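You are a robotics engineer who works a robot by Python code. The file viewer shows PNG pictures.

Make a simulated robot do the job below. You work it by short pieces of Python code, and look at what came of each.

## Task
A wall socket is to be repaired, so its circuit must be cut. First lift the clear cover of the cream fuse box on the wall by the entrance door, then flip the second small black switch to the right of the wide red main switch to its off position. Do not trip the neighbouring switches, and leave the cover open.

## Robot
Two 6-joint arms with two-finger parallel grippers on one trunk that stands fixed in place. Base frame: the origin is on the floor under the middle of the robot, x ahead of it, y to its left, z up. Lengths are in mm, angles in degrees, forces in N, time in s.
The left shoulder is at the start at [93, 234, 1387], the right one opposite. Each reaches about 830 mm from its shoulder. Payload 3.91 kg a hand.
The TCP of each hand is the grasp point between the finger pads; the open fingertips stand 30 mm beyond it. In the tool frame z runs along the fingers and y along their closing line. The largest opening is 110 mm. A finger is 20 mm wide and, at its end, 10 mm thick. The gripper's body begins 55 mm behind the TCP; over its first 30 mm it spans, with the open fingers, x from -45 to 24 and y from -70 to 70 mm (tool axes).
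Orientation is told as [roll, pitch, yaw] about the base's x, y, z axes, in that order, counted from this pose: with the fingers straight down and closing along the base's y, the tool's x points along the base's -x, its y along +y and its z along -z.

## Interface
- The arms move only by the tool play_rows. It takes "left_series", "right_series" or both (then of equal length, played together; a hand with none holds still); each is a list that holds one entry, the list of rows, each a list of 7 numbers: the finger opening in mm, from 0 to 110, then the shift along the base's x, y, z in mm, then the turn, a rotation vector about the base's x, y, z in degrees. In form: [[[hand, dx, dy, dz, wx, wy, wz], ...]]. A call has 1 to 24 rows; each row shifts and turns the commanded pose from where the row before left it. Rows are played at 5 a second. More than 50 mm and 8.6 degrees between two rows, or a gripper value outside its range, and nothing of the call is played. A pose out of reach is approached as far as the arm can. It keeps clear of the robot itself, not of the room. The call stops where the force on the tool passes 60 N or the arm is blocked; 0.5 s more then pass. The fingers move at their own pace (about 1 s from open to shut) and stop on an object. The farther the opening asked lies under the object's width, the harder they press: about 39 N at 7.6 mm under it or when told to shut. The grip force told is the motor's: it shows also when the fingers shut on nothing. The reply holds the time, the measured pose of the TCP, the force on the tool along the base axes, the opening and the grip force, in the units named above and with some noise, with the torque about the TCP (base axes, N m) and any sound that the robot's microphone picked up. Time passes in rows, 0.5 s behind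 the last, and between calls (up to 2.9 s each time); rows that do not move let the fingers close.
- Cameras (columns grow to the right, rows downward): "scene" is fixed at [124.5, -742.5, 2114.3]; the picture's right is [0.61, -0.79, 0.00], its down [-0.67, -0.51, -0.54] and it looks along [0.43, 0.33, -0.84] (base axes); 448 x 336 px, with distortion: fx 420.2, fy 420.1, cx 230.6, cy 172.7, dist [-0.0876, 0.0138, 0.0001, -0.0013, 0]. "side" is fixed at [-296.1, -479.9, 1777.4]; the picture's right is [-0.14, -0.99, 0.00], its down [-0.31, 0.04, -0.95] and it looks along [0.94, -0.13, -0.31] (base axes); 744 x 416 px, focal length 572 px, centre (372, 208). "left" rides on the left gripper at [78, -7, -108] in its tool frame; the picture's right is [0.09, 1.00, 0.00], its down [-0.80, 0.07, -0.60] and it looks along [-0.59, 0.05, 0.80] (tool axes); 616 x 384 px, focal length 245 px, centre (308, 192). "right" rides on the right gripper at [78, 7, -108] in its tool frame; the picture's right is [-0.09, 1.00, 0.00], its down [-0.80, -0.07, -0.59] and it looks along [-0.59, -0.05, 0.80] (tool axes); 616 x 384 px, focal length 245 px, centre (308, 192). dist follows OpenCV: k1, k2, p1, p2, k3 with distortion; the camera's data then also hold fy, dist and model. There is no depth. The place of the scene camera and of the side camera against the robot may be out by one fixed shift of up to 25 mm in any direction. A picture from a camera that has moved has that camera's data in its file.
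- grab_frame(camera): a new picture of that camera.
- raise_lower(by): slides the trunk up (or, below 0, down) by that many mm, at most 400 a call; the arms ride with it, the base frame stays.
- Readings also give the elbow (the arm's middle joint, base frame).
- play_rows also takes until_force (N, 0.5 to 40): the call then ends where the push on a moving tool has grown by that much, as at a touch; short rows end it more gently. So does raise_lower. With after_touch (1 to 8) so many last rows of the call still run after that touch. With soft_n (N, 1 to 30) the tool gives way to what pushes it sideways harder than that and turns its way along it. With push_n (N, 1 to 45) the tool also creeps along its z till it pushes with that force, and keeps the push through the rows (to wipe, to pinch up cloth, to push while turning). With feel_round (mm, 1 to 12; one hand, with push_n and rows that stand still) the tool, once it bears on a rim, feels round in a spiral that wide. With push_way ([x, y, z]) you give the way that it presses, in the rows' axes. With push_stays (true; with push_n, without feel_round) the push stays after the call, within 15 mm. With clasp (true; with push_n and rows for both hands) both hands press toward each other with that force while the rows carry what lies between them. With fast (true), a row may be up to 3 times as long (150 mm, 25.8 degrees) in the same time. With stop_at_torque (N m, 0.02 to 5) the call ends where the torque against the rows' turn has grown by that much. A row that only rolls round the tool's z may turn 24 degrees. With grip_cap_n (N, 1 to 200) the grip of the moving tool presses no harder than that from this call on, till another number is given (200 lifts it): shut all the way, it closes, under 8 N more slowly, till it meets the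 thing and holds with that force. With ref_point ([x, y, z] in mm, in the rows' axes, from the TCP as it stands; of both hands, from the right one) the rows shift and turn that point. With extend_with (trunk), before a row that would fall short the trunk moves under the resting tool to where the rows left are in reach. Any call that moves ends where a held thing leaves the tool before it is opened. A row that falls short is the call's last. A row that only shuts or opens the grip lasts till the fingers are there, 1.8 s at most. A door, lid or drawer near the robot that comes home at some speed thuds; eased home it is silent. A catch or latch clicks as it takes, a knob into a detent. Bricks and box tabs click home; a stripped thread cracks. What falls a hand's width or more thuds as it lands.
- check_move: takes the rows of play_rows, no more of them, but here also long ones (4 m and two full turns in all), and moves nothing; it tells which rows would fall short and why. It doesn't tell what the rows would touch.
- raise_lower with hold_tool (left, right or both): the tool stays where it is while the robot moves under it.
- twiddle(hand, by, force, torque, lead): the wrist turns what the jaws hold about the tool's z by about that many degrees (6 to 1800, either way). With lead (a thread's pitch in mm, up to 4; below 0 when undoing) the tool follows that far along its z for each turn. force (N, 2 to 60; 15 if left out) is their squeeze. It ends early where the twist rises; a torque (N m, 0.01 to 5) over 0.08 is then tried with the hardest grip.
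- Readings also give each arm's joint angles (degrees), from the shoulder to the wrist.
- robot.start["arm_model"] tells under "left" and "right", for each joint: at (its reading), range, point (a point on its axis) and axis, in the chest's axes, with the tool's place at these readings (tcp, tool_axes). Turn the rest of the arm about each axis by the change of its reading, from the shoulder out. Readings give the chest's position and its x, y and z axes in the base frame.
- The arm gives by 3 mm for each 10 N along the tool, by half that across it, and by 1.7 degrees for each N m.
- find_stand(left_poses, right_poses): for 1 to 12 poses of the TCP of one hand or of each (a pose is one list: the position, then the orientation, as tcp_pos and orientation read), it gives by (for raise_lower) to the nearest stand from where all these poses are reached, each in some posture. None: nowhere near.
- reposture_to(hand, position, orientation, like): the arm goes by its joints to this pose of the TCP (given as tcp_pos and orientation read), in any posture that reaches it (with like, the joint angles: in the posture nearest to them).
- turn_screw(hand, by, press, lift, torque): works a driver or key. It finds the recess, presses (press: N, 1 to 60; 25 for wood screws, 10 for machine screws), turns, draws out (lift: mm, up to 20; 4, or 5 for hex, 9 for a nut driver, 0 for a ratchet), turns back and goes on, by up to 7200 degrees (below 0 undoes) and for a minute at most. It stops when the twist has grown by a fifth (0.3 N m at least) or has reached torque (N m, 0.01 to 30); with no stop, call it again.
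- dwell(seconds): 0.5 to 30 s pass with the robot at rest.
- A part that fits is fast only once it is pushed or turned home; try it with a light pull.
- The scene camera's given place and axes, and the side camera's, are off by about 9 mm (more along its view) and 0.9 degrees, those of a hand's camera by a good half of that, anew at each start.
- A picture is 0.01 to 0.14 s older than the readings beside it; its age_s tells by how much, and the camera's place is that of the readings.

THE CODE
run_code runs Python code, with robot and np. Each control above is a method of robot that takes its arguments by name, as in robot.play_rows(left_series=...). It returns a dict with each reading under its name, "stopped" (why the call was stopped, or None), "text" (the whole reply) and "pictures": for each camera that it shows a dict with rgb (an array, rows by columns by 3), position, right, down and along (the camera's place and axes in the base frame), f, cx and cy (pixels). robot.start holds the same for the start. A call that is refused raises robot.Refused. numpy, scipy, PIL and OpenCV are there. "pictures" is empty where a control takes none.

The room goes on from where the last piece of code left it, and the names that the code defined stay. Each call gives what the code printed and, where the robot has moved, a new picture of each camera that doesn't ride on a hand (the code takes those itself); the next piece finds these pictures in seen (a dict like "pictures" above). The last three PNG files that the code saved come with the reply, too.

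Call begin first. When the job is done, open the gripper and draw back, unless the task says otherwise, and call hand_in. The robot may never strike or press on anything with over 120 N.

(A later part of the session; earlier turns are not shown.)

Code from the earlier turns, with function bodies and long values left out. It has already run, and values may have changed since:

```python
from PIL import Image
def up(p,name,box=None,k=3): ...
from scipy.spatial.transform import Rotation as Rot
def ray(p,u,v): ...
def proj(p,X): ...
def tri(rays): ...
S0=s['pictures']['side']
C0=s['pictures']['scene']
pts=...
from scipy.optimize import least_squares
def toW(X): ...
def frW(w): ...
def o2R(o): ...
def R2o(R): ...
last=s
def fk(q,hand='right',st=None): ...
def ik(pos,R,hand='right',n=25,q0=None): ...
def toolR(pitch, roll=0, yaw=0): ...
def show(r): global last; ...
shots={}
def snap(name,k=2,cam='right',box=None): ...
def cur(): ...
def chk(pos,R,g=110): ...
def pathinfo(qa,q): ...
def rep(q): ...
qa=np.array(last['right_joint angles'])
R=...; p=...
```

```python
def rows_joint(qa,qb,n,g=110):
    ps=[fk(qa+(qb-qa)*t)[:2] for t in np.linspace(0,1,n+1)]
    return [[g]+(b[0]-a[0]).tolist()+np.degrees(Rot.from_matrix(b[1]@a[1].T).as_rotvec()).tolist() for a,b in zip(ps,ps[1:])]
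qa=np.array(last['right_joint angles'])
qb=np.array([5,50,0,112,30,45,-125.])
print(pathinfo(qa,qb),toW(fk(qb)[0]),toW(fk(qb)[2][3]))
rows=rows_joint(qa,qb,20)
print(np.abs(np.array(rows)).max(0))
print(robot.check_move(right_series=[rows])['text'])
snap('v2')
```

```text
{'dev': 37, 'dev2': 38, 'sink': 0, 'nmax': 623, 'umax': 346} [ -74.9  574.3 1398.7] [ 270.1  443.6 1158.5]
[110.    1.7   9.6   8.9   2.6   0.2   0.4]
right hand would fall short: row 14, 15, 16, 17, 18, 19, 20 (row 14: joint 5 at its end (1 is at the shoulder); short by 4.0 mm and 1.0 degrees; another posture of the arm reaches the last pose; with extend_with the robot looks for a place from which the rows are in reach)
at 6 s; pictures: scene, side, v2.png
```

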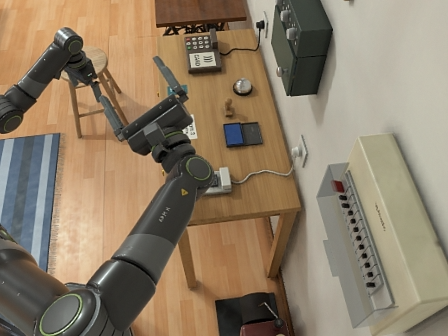

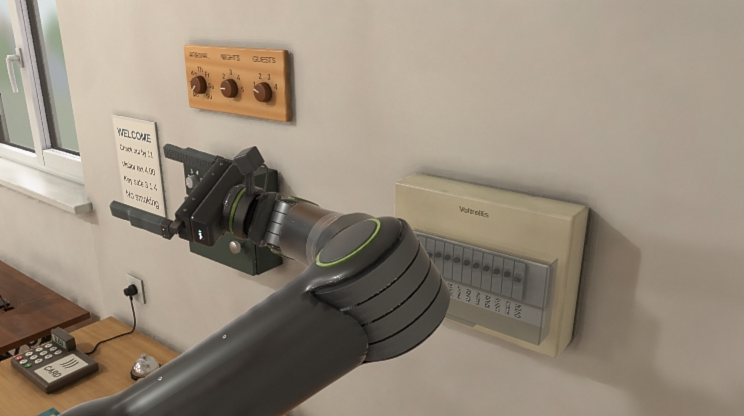

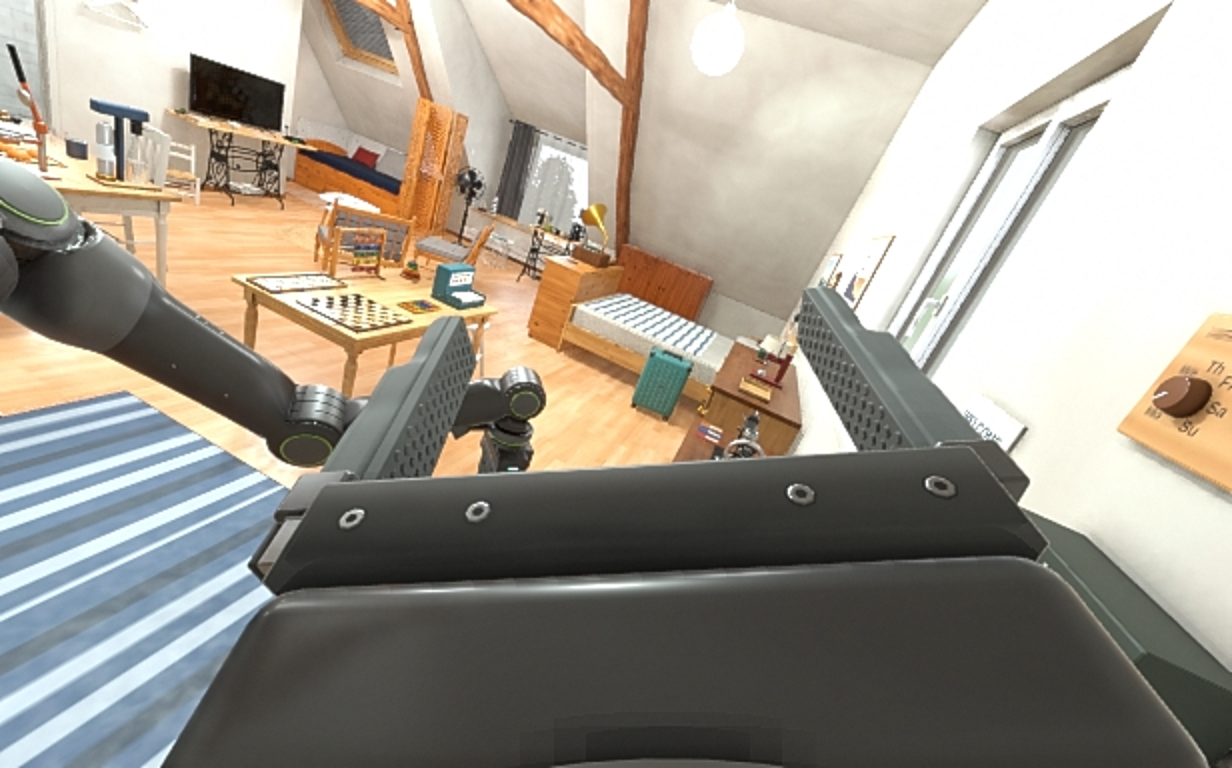

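```python
qa=np.array(last['right_joint angles'])
import time
t0=time.time()
good=[]
for q1 in (5,20,35):
  for q4 in (95,105,115):
    for n in (8,20):
        qb=np.array([q1,40,0,q4,20,45,-120.])
        rows=rows_joint(qa,qb,n)
        tx=robot.check_move(right_series=[rows])['text']
        print(q1,q4,n,pathinfo(qa,qb)['nmax'],np.linalg.norm(np.array(rows)[:,4:],axis=1).max().round(1),tx[:130])
print(time.time()-t0)
```

```text
5 95 8 662 7.8 right hand would fall short: row 5, 6, 7, 8 (row 5: joint 5 at its end (1 is at the shoulder); short by 10.0 mm and 2.0 degrees; a
5 95 20 662 3.1 right hand would fall short: row 13, 14, 15, 16, 17, 18, 19, 20 (row 13: joint 5 at its end (1 is at the shoulder); short by 18.0 
5 105 8 636 7.2 right hand would fall short: row 5, 6, 7, 8 (row 5: joint 5 at its end (1 is at the shoulder); short by 8.0 mm and 2.0 degrees; an
5 105 20 636 2.9 right hand would fall short: row 13, 14, 15, 16, 17, 18, 19, 20 (row 13: joint 5 at its end (1 is at the shoulder); short by 14.0 
5 115 8 619 6.9 right hand would fall short: row 5, 6, 7, 8 (row 5: joint 5 at its end (1 is at the shoulder); short by 6.0 mm and 1.0 degrees; an
5 115 20 619 2.8 right hand would fall short: row 13, 14, 15, 16, 17, 18, 19, 20 (row 13: joint 5 at its end (1 is at the shoulder); short by 10.0 
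20 95 8 665 7.4 right hand would fall short: row 5, 6, 7, 8 (row 5: joint 5 at its end (1 is at the shoulder); short by 7.0 mm and 2.0 degrees; an
20 95 20 665 3.0 right hand would fall short: row 13, 14, 15, 16, 17, 18, 19, 20 (row 13: joint 5 at its end (1 is at the shoulder); short by 13.0 
20 105 8 639 7.1 right hand would fall short: row 5, 6, 7, 8 (row 5: joint 5 at its end (1 is at the shoulder); short by 5.0 mm and 2.0 degrees; an
20 105 20 639 2.9 right hand would fall short: row 13, 14, 15, 16, 17, 18, 19, 20 (row 13: joint 5 at its end (1 is at the shoulder); short by 9.0 m
20 115 8 618 7.2 right hand would fall short: row 5, 6, 7, 8 (row 5: joint 5 at its end (1 is at the shoulder); short by 4.0 mm and 2.0 degrees; an
20 115 20 618 2.9 right hand would fall short: row 13, 14, 15, 16, 17, 18, 19, 20 (row 13: joint 5 at its end (1 is at the shoulder); short by 6.0 m
35 95 8 669 7.5 right hand would fall short: row 5, 6, 7, 8 (row 5: joint 5 at its end (1 is at the shoulder); short by 5.0 mm and 2.0 degrees; an
35 95 20 669 3.0 right hand would fall short: row 13, 14, 15, 16, 17, 18, 19, 20 (row 13: joint 5 at its end (1 is at the shoulder); short by 9.0 m
35 105 8 638 7.6 right hand would fall short: row 6, 7, 8 (row 6: joint 5 at its end (1 is at the shoulder); short by 15.0 mm and 7.0 degrees; anot
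35 105 20 638 3.0 right hand would fall short: row 13, 14, 15, 16, 17, 18, 19, 20 (row 13: joint 5 at its end (1 is at the shoulder); short by 6.0 m
35 115 8 615 8.0 right hand would fall short: row 6, 7, 8 (row 6: joint 5 at its end (1 is at the shoulder); short by 13.0 mm and 8.0 degrees; anot
35 115 20 615 3.2 right hand would fall short: row 13, 14, 15, 16, 17, 18, 19, 20 (row 13: joint 5 at its end (1 is at the shoulder); short by 5.0 m
4.190133333206177
at 6 s; pictures: scene, side
```

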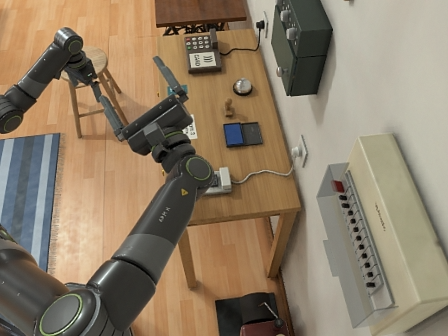

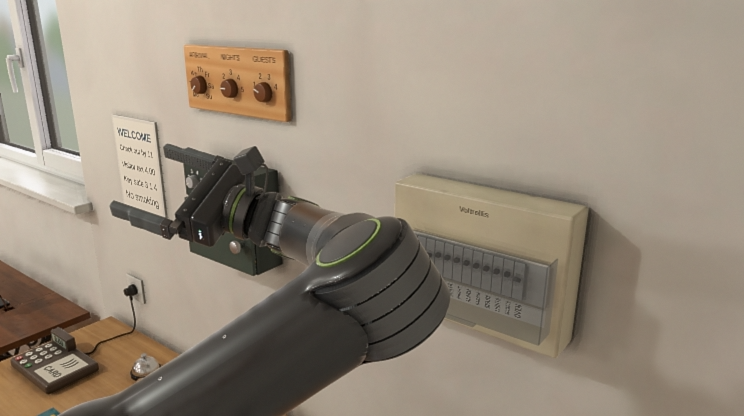

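```python
rs=np.random.RandomState(1)
qa=np.array(last['right_joint angles'])
tried=0
for i in range(3000):
    q=np.array([rs.uniform(-10,60),rs.uniform(5,55),0,rs.uniform(80,130),rs.uniform(-120,120),rs.uniform(-90,90),rs.uniform(-160,0)])
    p,R,k=fk(q);w=toW(p)
    if not(450<w[1]<620 and w[2]>1150 and R[2,2]<0.2): continue
    pi=pathinfo(qa,q)
    if pi['dev']>120 or pi['nmax']>700 or pi['sink']>10: continue
    print(w,toW(10*R[:,2]),pi);tried+=1
    if rep(q.round()) or tried>=10:break
```

```text
[-291.   539.8 1458.5] [-9.1  4.  -1.2] {'dev': 117, 'dev2': 120, 'sink': 0, 'nmax': 656, 'umax': 338}
[ 52.  23.   0. 125.  30. -87. -11.] refused it found no way there; nothing moved
[-174.2  568.7 1225.8] [-9.6 -1.9 -2.2] {'dev': 61, 'dev2': 61, 'sink': 0, 'nmax': 630, 'umax': 343}
[ 12.  50.   0. 109. -76.  52. -62.] refused it found no way there; nothing moved
[-332.7  539.9 1237.9] [-9.8 -1.7  0.5] {'dev': 117, 'dev2': 122, 'sink': 0, 'nmax': 651, 'umax': 342}
[  26.   18.    0.   98.  -94.   52. -143.] refused it found no way there; nothing moved
[-225.   554.3 1158.5] [-8.9 -1.6 -4.2] {'dev': 89, 'dev2': 89, 'sink': 0, 'nmax': 635, 'umax': 343}
[  17.   34.    0.  106. -102.   67.   -8.] ok
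t 11.0 stopped None
 tcpW [-223.9  559.  1157. ] tipW [-250.7  554.5 1144.2] z [-0.893, -0.148, -0.426] x [-0.446, 0.429, 0.786]
 F_W [-0.6 -0.1  0.3] M [0.02, 0.01, 0.02] w 109.8 gf 0.0 q [16.5, 34.7, 0.0, 107.1, -101.4, 66.4, -7.6]
at 11 s; pictures: scene, side
```

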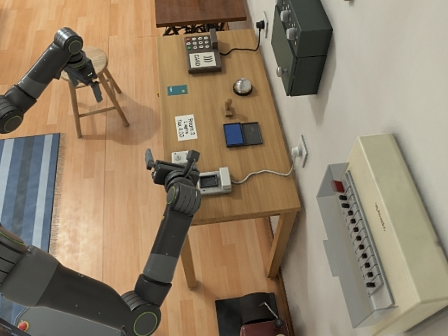

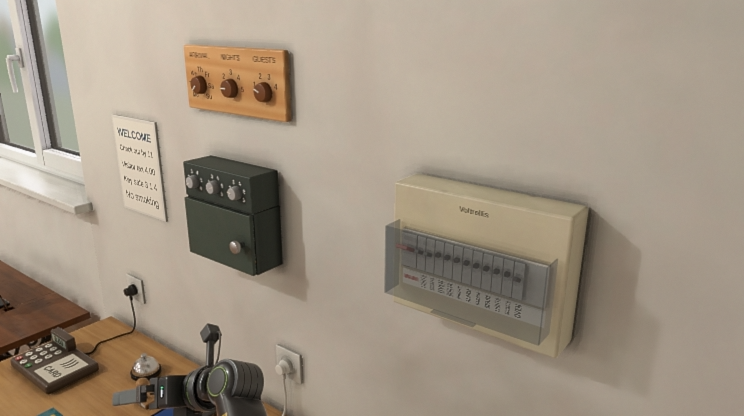

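```python
qa=np.array(last['right_joint angles'])
for q in ([-3.7,36.6,0,125.7,-72.7,-66.6,-105.9],[5,36,0,120,-80,-50,-90],[5,36,0,120,-90,-30,-60],[10,35,0,115,-100,-30,-20]):
    q=np.array(q,float);p,R,k=fk(q);pi=pathinfo(qa,q);print(toW(p),toW(10*R[:,2]),pi)
    if pi['nmax']<760 and rep(q):break
snap('v3')
```

```text
[  48.7  651.7 1300.5] [1.5 8.5 5. ] {'dev': 105, 'dev2': 110, 'sink': 0, 'nmax': 679, 'umax': 262}
[  -3.7   36.6    0.   125.7  -72.7  -66.6 -105.9] ok
t 14.8 stopped None
 tcpW [  50.2  652.3 1300.1] tipW [  54.6  677.9 1315.1] z [0.146, 0.855, 0.498] x [-0.09, -0.49, 0.867]
 F_W [ 0.6  0.3 -0.1] M [0.01, 0.03, -0.01] w 109.8 gf 0.0 q [-4.3, 37.5, 0.0, 126.6, -72.0, -67.3, -106.0]
at 15 s; pictures: scene, side, v3.png
```

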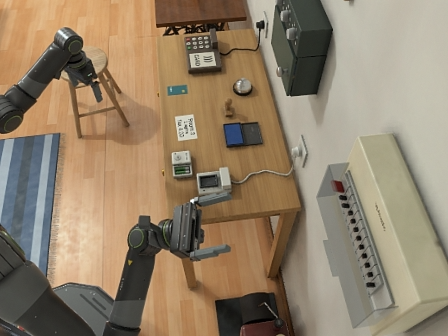

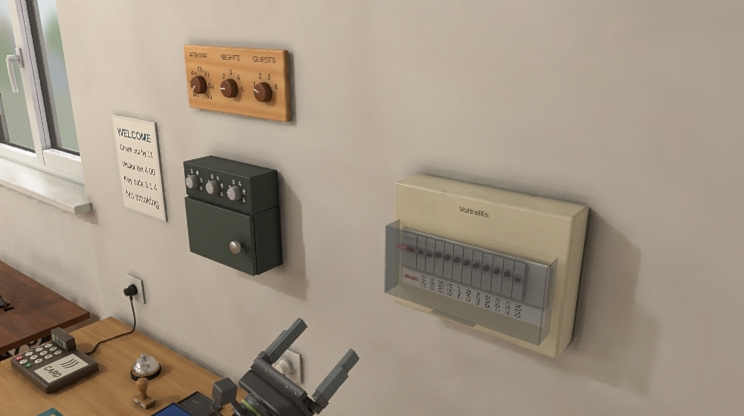

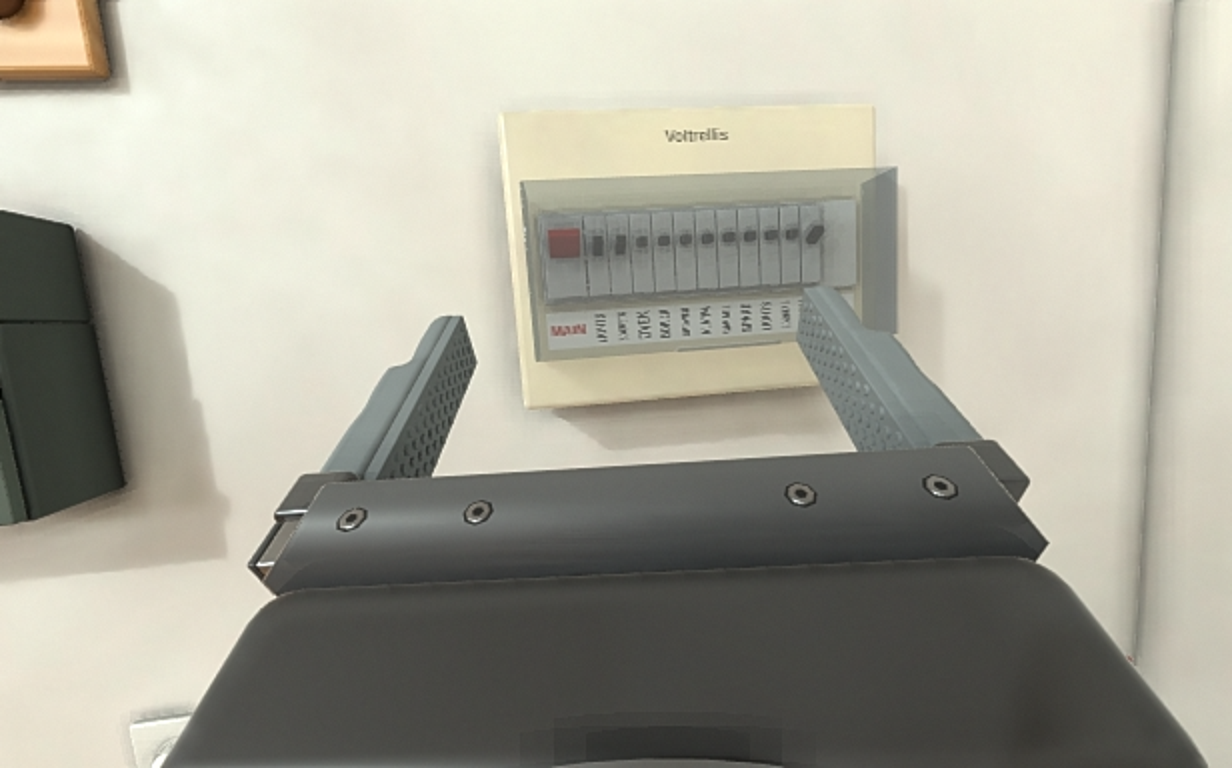

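```python
def mkrows(targets,g,step=25,astep=5,p0=None,Ra=None):
    if p0 is None: p0,Ra=cur()
    rows=[]
    for pos,R in targets:
        d=np.array(pos)-p0;w=np.degrees(Rot.from_matrix(R@Ra.T).as_rotvec())
        n=max(1,int(np.ceil(max(np.linalg.norm(d)/step,np.linalg.norm(w)/astep))))
        rows+=[[g]+(d/n).tolist()+(w/n).tolist()]*n
        p0,Ra=np.array(pos),R
    return rows
def go(w,R,g,step=25,astep=5,tip=False,**kw):
    pos=frW(w)-(30*R[:,2] if tip else 0)
    rows=mkrows([(pos,R)],g,step,astep)
    assert len(rows)<=24,len(rows)
    tx=robot.check_move(right_series=[rows])['text']
    if 'every row' not in tx: print('NOT MOVED',tx);return None
    r=robot.play_rows(right_series=[rows],**kw);show(r);return r
go([90,770,1340],toolR(35,0,0),110);robot.dwell(seconds=.5);snap('v4')
go([170,770,1270],toolR(45,0,0),110);robot.dwell(seconds=.5);snap('v5')
```

```text
t 16.5 stopped None
 tcpW [  92.3  770.6 1342.5] tipW [  92.5  795.2 1359.7] z [0.007, 0.82, 0.572] x [0.006, -0.572, 0.82]
 F_W [ 0.8 -0.4  1.2] M [0.01, 0.0, 0.01] w 109.8 gf 0.0 q [-3.6, 63.7, 0.0, 107.1, -63.9, -62.9, -74.1]
  | right joints allow a turn about the tool's z of: [240.0, -90.0]
t 19.1 stopped None
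 tcpW [ 167.1  768.7 1267.4] tipW [ 167.   789.9 1288.6] z [-0.004, 0.707, 0.707] x [-0.001, -0.707, 0.707]
 F_W [-0.1  0.6  0.5] M [0.01, -0.01, -0.01] w 109.8 gf 0.1 q [-11.1, 58.8, 0.0, 90.3, -90.5, -67.4, -45.4]
  | right joints allow a turn about the tool's z of: [210.0, -120.0]
at 20 s; pictures: scene, side, v4.png, v5.png
```

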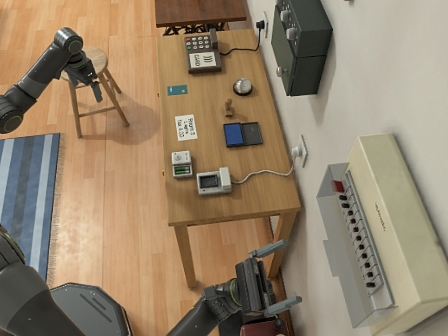

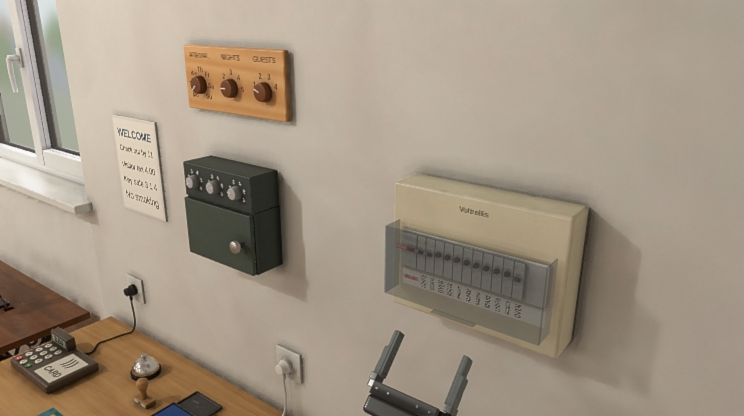

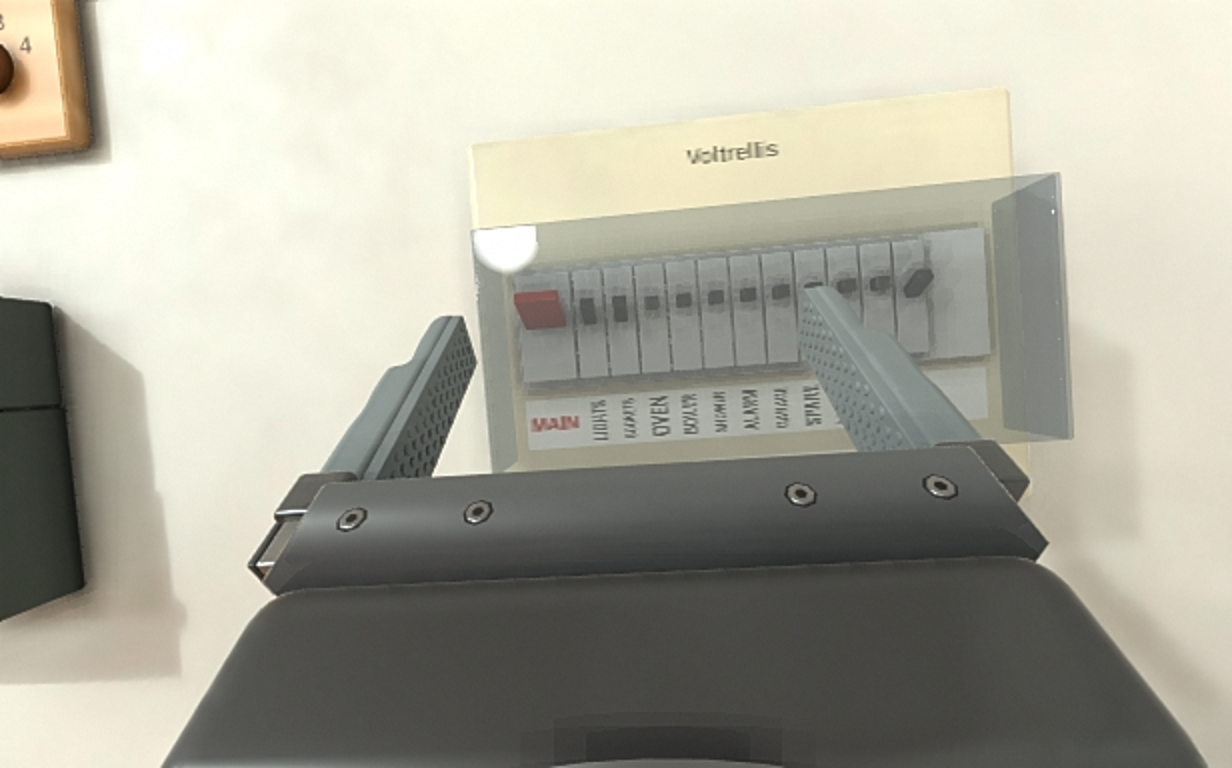

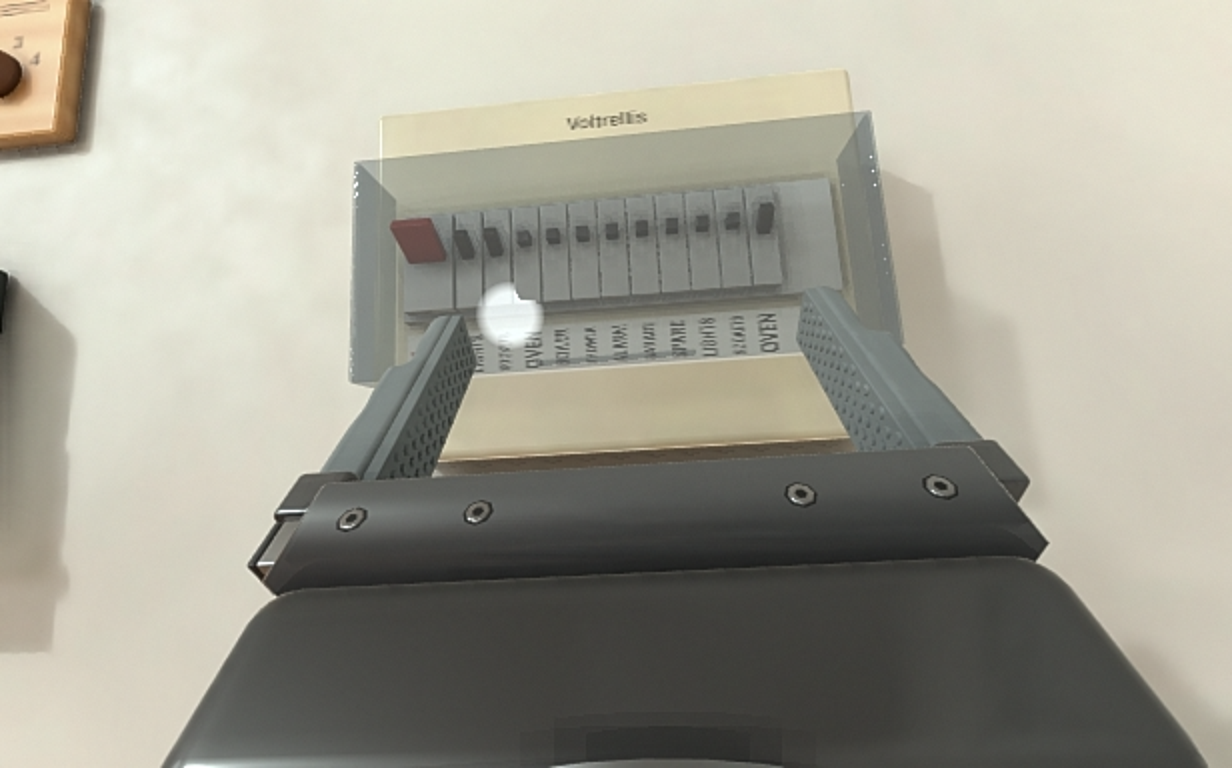

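```python
from PIL import ImageDraw
def grid(p,name,box,k,marks=None,gs=10):
    im=Image.fromarray(np.asarray(p['rgb']).astype(np.uint8)).crop(box)
    im=im.resize((im.width*k,im.height*k),Image.BICUBIC);d=ImageDraw.Draw(im)
    for x in range((box[0]//gs+1)*gs,box[2],gs):
        X=(x-box[0]+.5)*k;d.line([(X,0),(X,6)],fill=(0,0,255))
        if x%(2*gs)==0:d.text((X-8,7),str(x),fill=(0,0,255))
    for y in range((box[1]//gs+1)*gs,box[3],gs):
        Y=(y-box[1]+.5)*k;d.line([(0,Y),(6,Y)],fill=(0,0,255))
        if y%(2*gs)==0:d.text((8,Y-5),str(y),fill=(0,0,255))
    if marks is not None:
        for x,y in marks:
            X,Y=(x-box[0])*k,(y-box[1])*k;d.ellipse([X-2,Y-2,X+2,Y+2],outline=(0,255,0))
    im.save(name)
grid(shots['v3'],'a.png',(240,40,460,215),6)
grid(shots['v4'],'b.png',(225,35,545,245),4)
grid(shots['v5'],'c.png',(165,25,465,240),4)
```

```text
at 20 s; pictures: a.png, b.png, c.png
```

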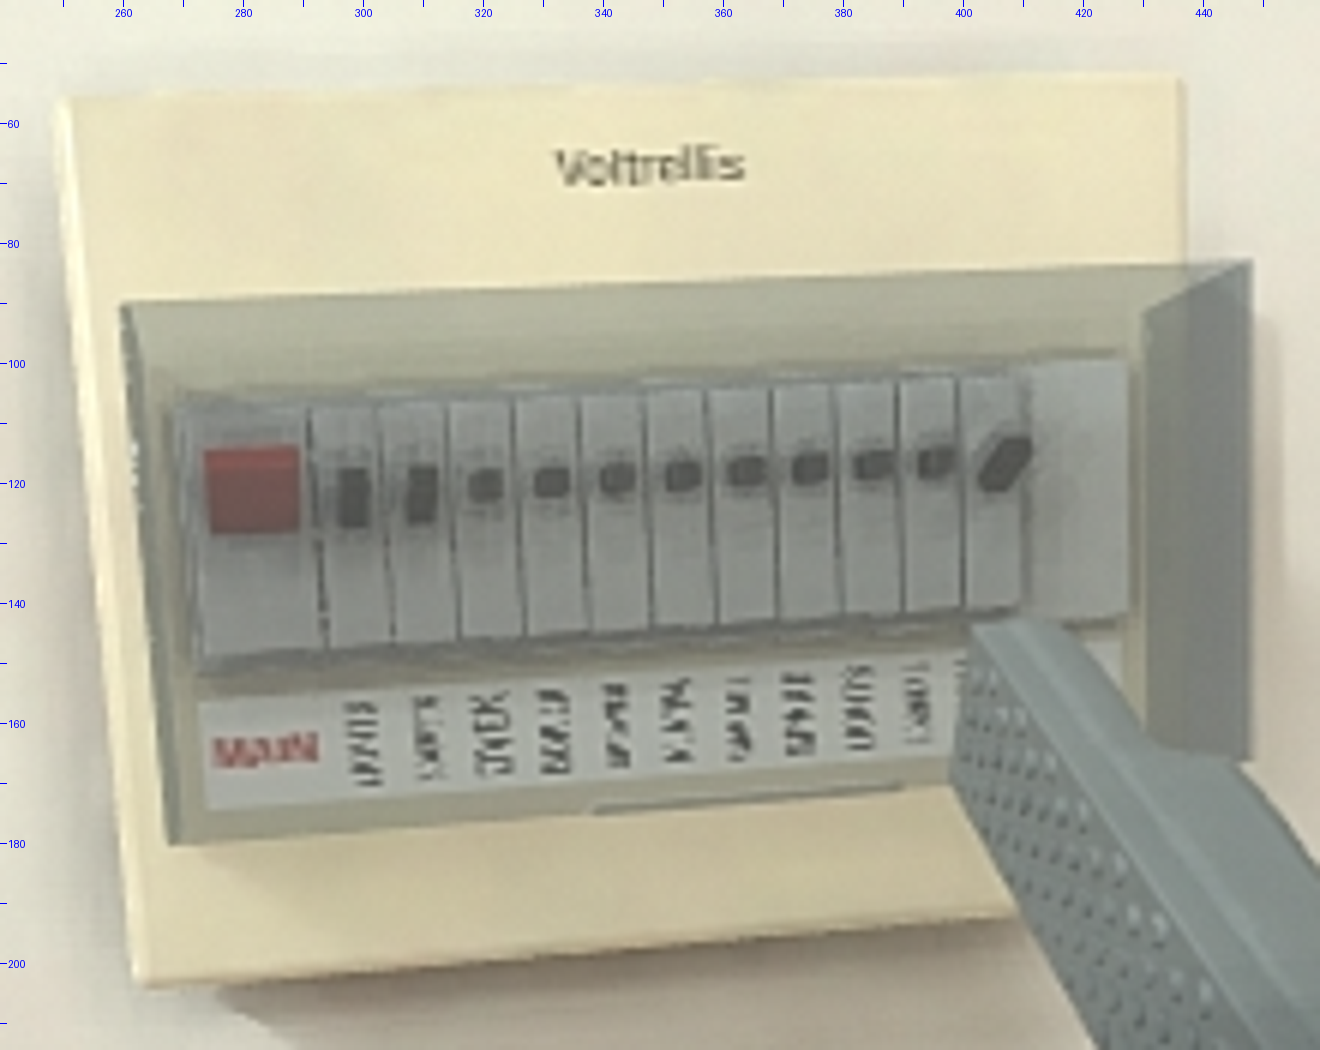

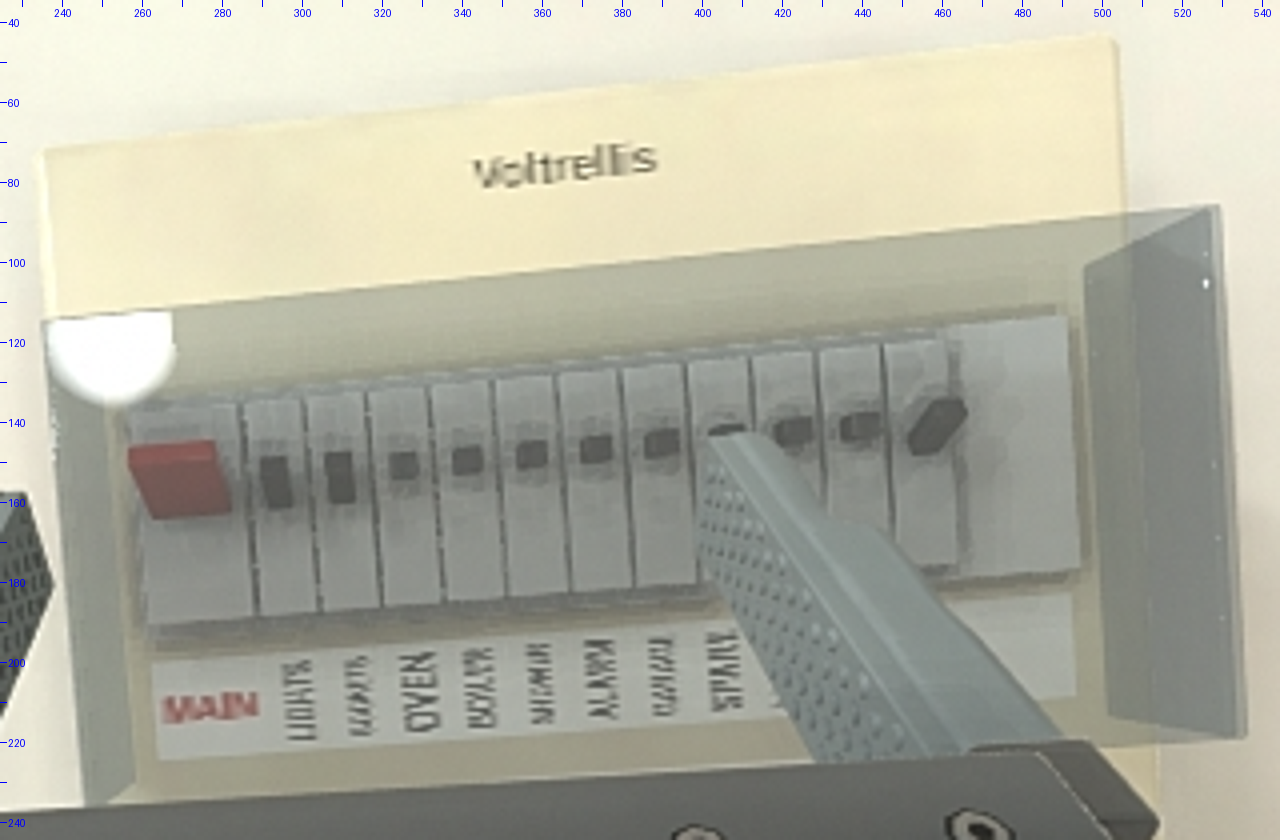

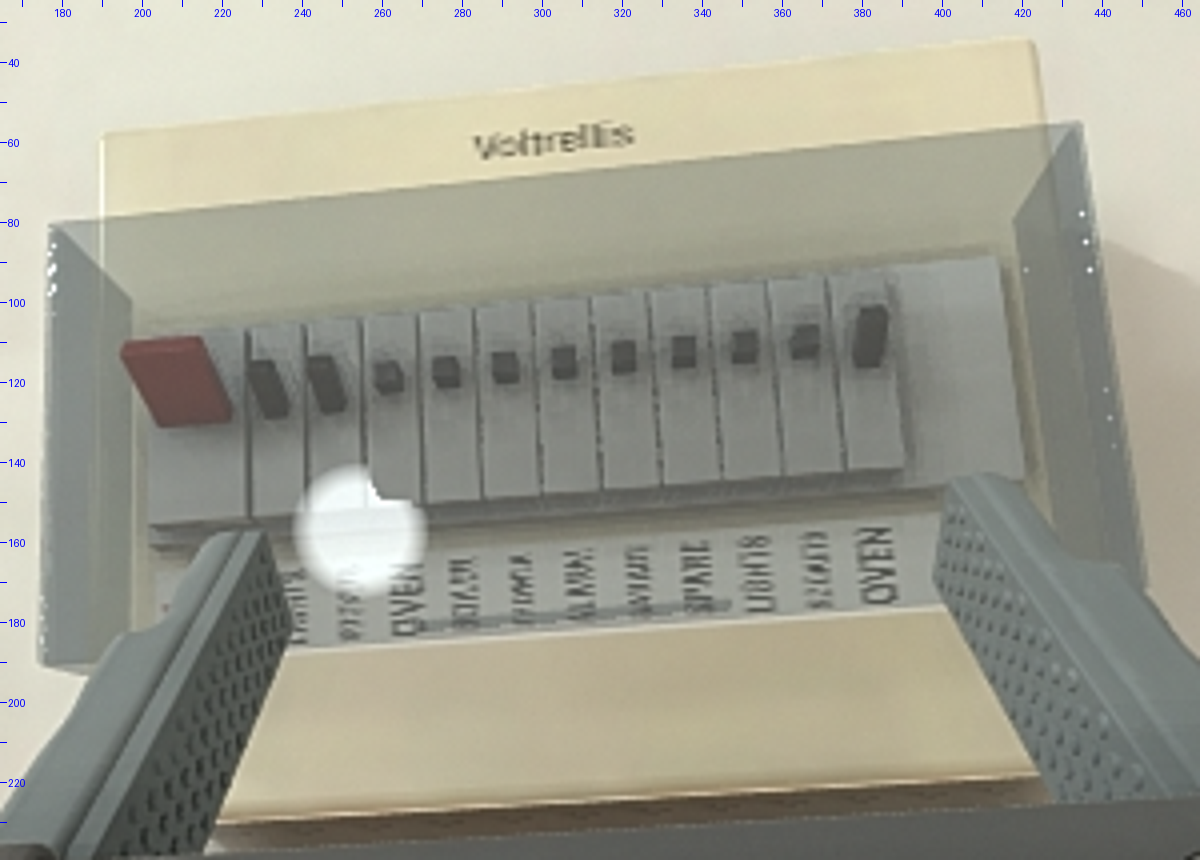

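```python
obs=[]
def addobs(name,k,o,d):
    for key,(x,y) in d.items(): obs.append((name,key,x/k+o[0],y/k+o[1]))
shots['side']=S0;shots['scene']=C0
addobs('v3',6,(240,40),dict(cTL=(120,303),cTR=(1252,259),cBL=(168,846),cBR=(1252,762),cTRb=(1143,313),boxTL=(60,97),boxTR=(1183,73),boxBL=(135,988),tabL=(594,810),tabR=(905,786),redTL=(203,450),redTR=(298,445),s2top=(423,465),s1top=(355,467),b12=(393,643),b23=(460,639),t12=(379,403),t23=(447,401),lblBL=(206,811),plateTR=(1127,359)))
addobs('v4',4,(225,35),dict(cTL=(41,321),cTR=(1221,204),cBL=(84,808),cBR=(1247,738),cTRb=(1085,267),boxTL=(42,150),boxTR=(1116,36),redTL=(128,447),redTR=(214,440),s2top=(339,452),s1top=(273,456),b12=(320,612),b23=(382,607),t12=(304,396),t23=(366,391),lblBL=(158,760),plateTR=(1067,316)))
addobs('v5',4,(165,25),dict(cTL=(48,224),cTR=(1082,121),cBL=(37,665),cTRb=(1013,221),cTLb=(132,300),boxTL=(101,134),boxTR=(1033,38),tabL=(413,626),tabR=(731,603),redTL=(122,342),redTR=(200,336),s2top=(319,356),s1top=(261,361),t12=(304,323),t23=(361,318),plateTR=(996,256)))
addobs('side',4,(360,150),{**{k:v[0] for k,v in pts.items() if k in('boxTL','boxTR','cTL','cBL','cTR','cBR','cTLb','cTRb','tabL','tabR')},'boxBL':(136,605)})
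addobs('scene',4,(290,110),{k:v[1] for k,v in pts.items() if k in('boxTL','boxTR','cTL','cBL','cTR','cBR','cTLb','cTRb','tabL','tabR')})
def adj(p,x):
    B=np.stack([p['right'],p['down'],p['along']],1)
    B2=B@Rot.from_rotvec(np.radians(x[3:6])).as_matrix()
    q=dict(p);q['position']=np.array(p['position'])+B@x[:3];q['right'],q['down'],q['along']=B2.T
    return q
def camx(name,x): return x[6:12] if name=='side' else x[12:18] if name=='scene' else x[:6]
def bundle(extra=None):
    keys=sorted({o[1] for o in obs});keys=[k for k in keys if sum(o[1]==k for o in obs)>1]
    X0=[tri([ray(shots[n],u,v) for n,kk,u,v in obs if kk==k])[0] for k in keys]
    def f(x):
        cams={n:adj(shots[n],camx(n,x)) for n in {o[0] for o in obs}}
        e=[]
        for n,k,u,v in obs:
            if k in keys:
                i=keys.index(k);e+=list((proj(cams[n],x[18+3*i:21+3*i])[0]-[u,v])/.5)
        e+=list(x[:3]/3)+list(x[3:6]/.4)+list(x[6:9]/15)+list(x[9:12]/.7)+list(x[12:15]/15)+list(x[15:18]/.7)
        if extra: e+=list(extra(x,keys))
        return np.array(e)
    o=least_squares(f,np.r_[np.zeros(18),np.ravel(X0)],loss='soft_l1')
    print('cam',o.x[:18].round(2).tolist(),'rms',np.sqrt(np.mean(o.fun**2))*.5)
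    return o.x[:18],{k:o.x[18+3*i:21+3*i] for i,k in enumerate(keys)}
CX,Q=bundle()
for k in Q: print(k,toW(Q[k]))
```

```text
cam [0.09, -0.74, -5.51, -0.65, 0.05, -0.93, -6.26, 14.45, 0.74, -0.53, 0.58, -0.43, 9.04, 1.67, 9.97, -0.57, 0.67, 0.17] rms 0.341161271261745
b12 [  81.9  915.8 1338.2]
b23 [ 100.   914.5 1338.5]
boxBL [   4.4  936.1 1246.4]
boxTL [   4.6  932.5 1484.4]
boxTR [ 319.7  929.3 1488.6]
cBL [  18.9  883.2 1290.7]
cBR [ 307.5  879.2 1294. ]
cTL [  17.1  884.5 1419.1]
cTLb [  19.3  926.7 1419. ]
cTR [ 307.1  881.3 1423.6]
cTRb [ 305.2  923.9 1421.7]
lblBL [  28.4  928.3 1295.6]
plateTR [ 296.2  918.7 1407.7]
redTL [  34.7  893.7 1386.4]
redTR [  58.1  893.5 1386.6]
s1top [  72.7  902.8 1382.4]
s2top [  90.7  901.9 1382.1]
t12 [  81.4  916.3 1400.8]
t23 [  99.6  916.1 1400.9]
tabL [ 124.   869.7 1292.9]
tabR [ 203.3  867.4 1293.9]
at 20 s; pictures: none, as the robot has not moved
```

```python
for k in ('cTL','cTR','cBL','boxTL','boxTR','s2top','tabL','tabR'):
    X,e=tri([ray(shots[n],u,v) for n,kk,u,v in obs if kk==k and n[0]=='v']);print(k,toW(X),e)
p,R=cur()
tips=[p+R@[x,y,30] for x in(-7,7) for y in(-55,55,-65,65)]
grid(seen['side'],'a.png',(350,300,500,416),6,proj(seen['side'],tips))
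grid(seen['scene'],'b.png',(230,220,330,336),6,proj(seen['scene'],tips))
grid(shots['v5'],'c.png',(180,120,460,240),4,proj(shots['v5'],tips))
print(proj(seen['side'],tips),proj(shots['v5'],tips))
```

```text
cTL [  20.3  883.6 1421.2] [0.4, 1.6, 1.3]
cTR [ 306.7  882.2 1421.5] [0.6, 1.4, 0.8]
cBL [  19.7  885.1 1294.8] [1.1, 0.9, 0.8]
boxTL [   8.2  933.1 1488. ] [0.6, 1.3, 1.0]
boxTR [ 321.3  930.1 1486.9] [1.2, 1.7, 0.5]
s2top [  92.1  902.5 1384.3] [0.4, 1.2, 0.9]
tabL [ 124.3  872.3 1295.5] [0.6, 0.6]
tabR [ 202.3  868.3 1295.1] [0.1, 0.1]
[[403.3 347.6]
 [465.  371.3]
 [398.1 345.6]
 [471.1 373.6]
 [399.9 344.8]
 [462.1 368.6]
 [394.7 342.8]
 [468.3 370.9]] [[224.7 179.2]
 [390.5 166.7]
 [210.2 180.3]
 [406.1 165.6]
 [218.4 161. ]
 [393.  147.1]
 [203.1 162.2]
 [409.5 145.8]]
at 20 s; pictures: a.png, b.png, c.png
```

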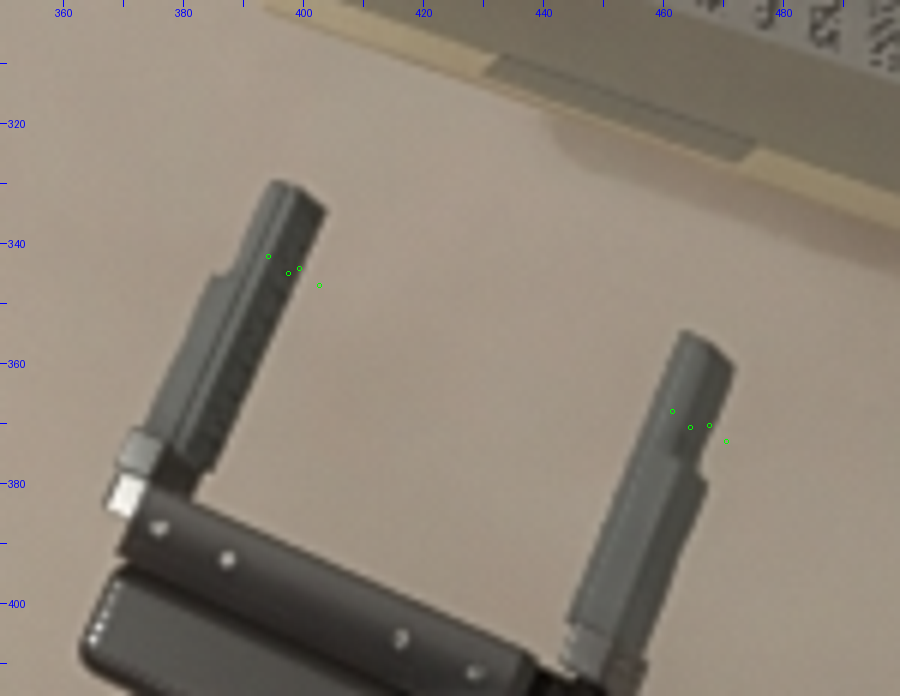

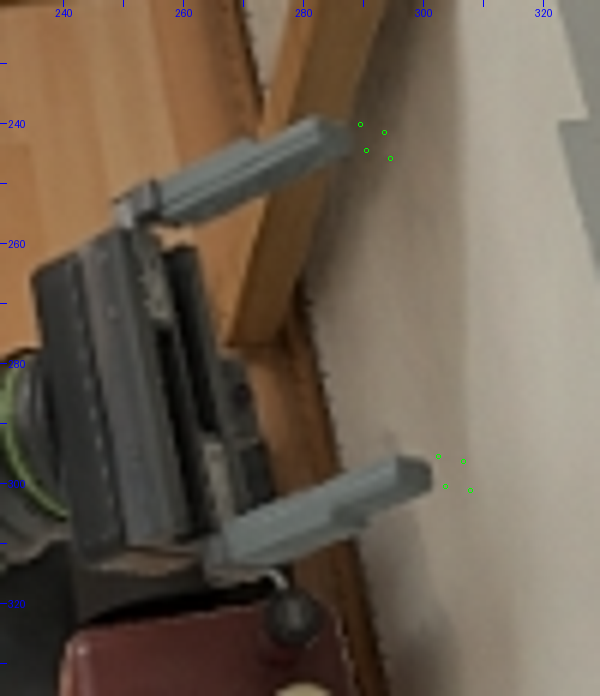

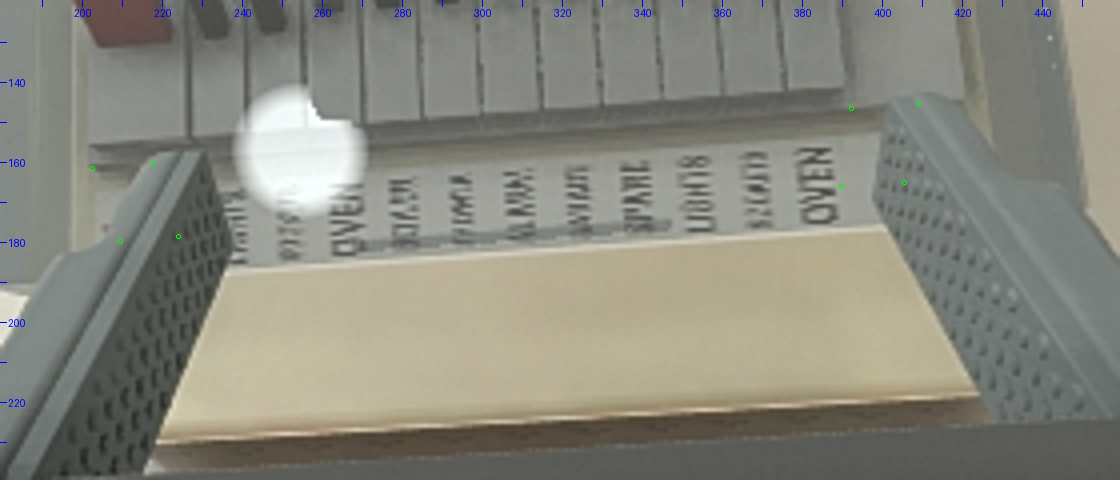

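```python
p5,R5=cur();shots['side5']=seen['side'];shots['scene5']=seen['scene']
go([130,780,1340],toolR(20,60,-10),110,astep=7);robot.dwell(seconds=.5);snap('v6')
go([150,780,1330],toolR(20,-50,15),110,astep=7);robot.dwell(seconds=.5);snap('v7')
go([160,800,1320],toolR(25,0,0),0,astep=7);show(robot.dwell(seconds=1));snap('v8')
```

```text
t 23.0 stopped None
 tcpW [ 127.2  780.3 1339.5] tipW [ 122.4  808.2 1349.6] z [-0.161, 0.928, 0.336] x [0.881, -0.018, 0.473]
 F_W [-0.  -0.3  0.3] M [0.0, -0.01, 0.01] w 109.8 gf 0.0 q [-29.9, 97.9, 0.0, 110.6, -41.4, -69.7, 14.9]
  | right joints allow a turn about the tool's z of: [160.0, -180.0]
t 28.0 stopped None
 tcpW [ 150.8  780.1 1331.9] tipW [ 158.   807.4 1342.1] z [0.239, 0.91, 0.34] x [-0.797, -0.016, 0.603]
 F_W [ 0.8 -0.6 -0.1] M [0.02, -0.03, 0.01] w 109.8 gf 0.1 q [-8.1, 74.2, 0.0, 111.1, -38.3, -79.0, -134.0]
  | right joints allow a turn about the tool's z of: [300.0, -30.0]
t 30.7 stopped None
 tcpW [ 162.3  799.6 1319.2] tipW [ 162.4  826.8 1331.9] z [0.004, 0.906, 0.423] x [0.002, -0.423, 0.906]
 F_W [0.  0.6 0.2] M [0.01, 0.01, 0.04] w 0.2 gf 30.1 q [-17.2, 79.0, 0.0, 103.3, -50.3, -65.5, -59.4]
  | right joints allow a turn about the tool's z of: [230.0, -110.0]
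t 31.7 stopped None
 tcpW [ 162.2  799.9 1319.5] tipW [ 162.4  827.1 1332.1] z [0.005, 0.907, 0.421] x [-0.001, -0.421, 0.907]
 F_W [ 0.5 -0.8  0.2] M [0.02, 0.01, 0.0] w 0.2 gf 30.3 q [-17.3, 79.2, 0.0, 103.5, -50.2, -65.7, -59.5]
at 32 s; pictures: scene, side, v6.png, v7.png, v8.png
```

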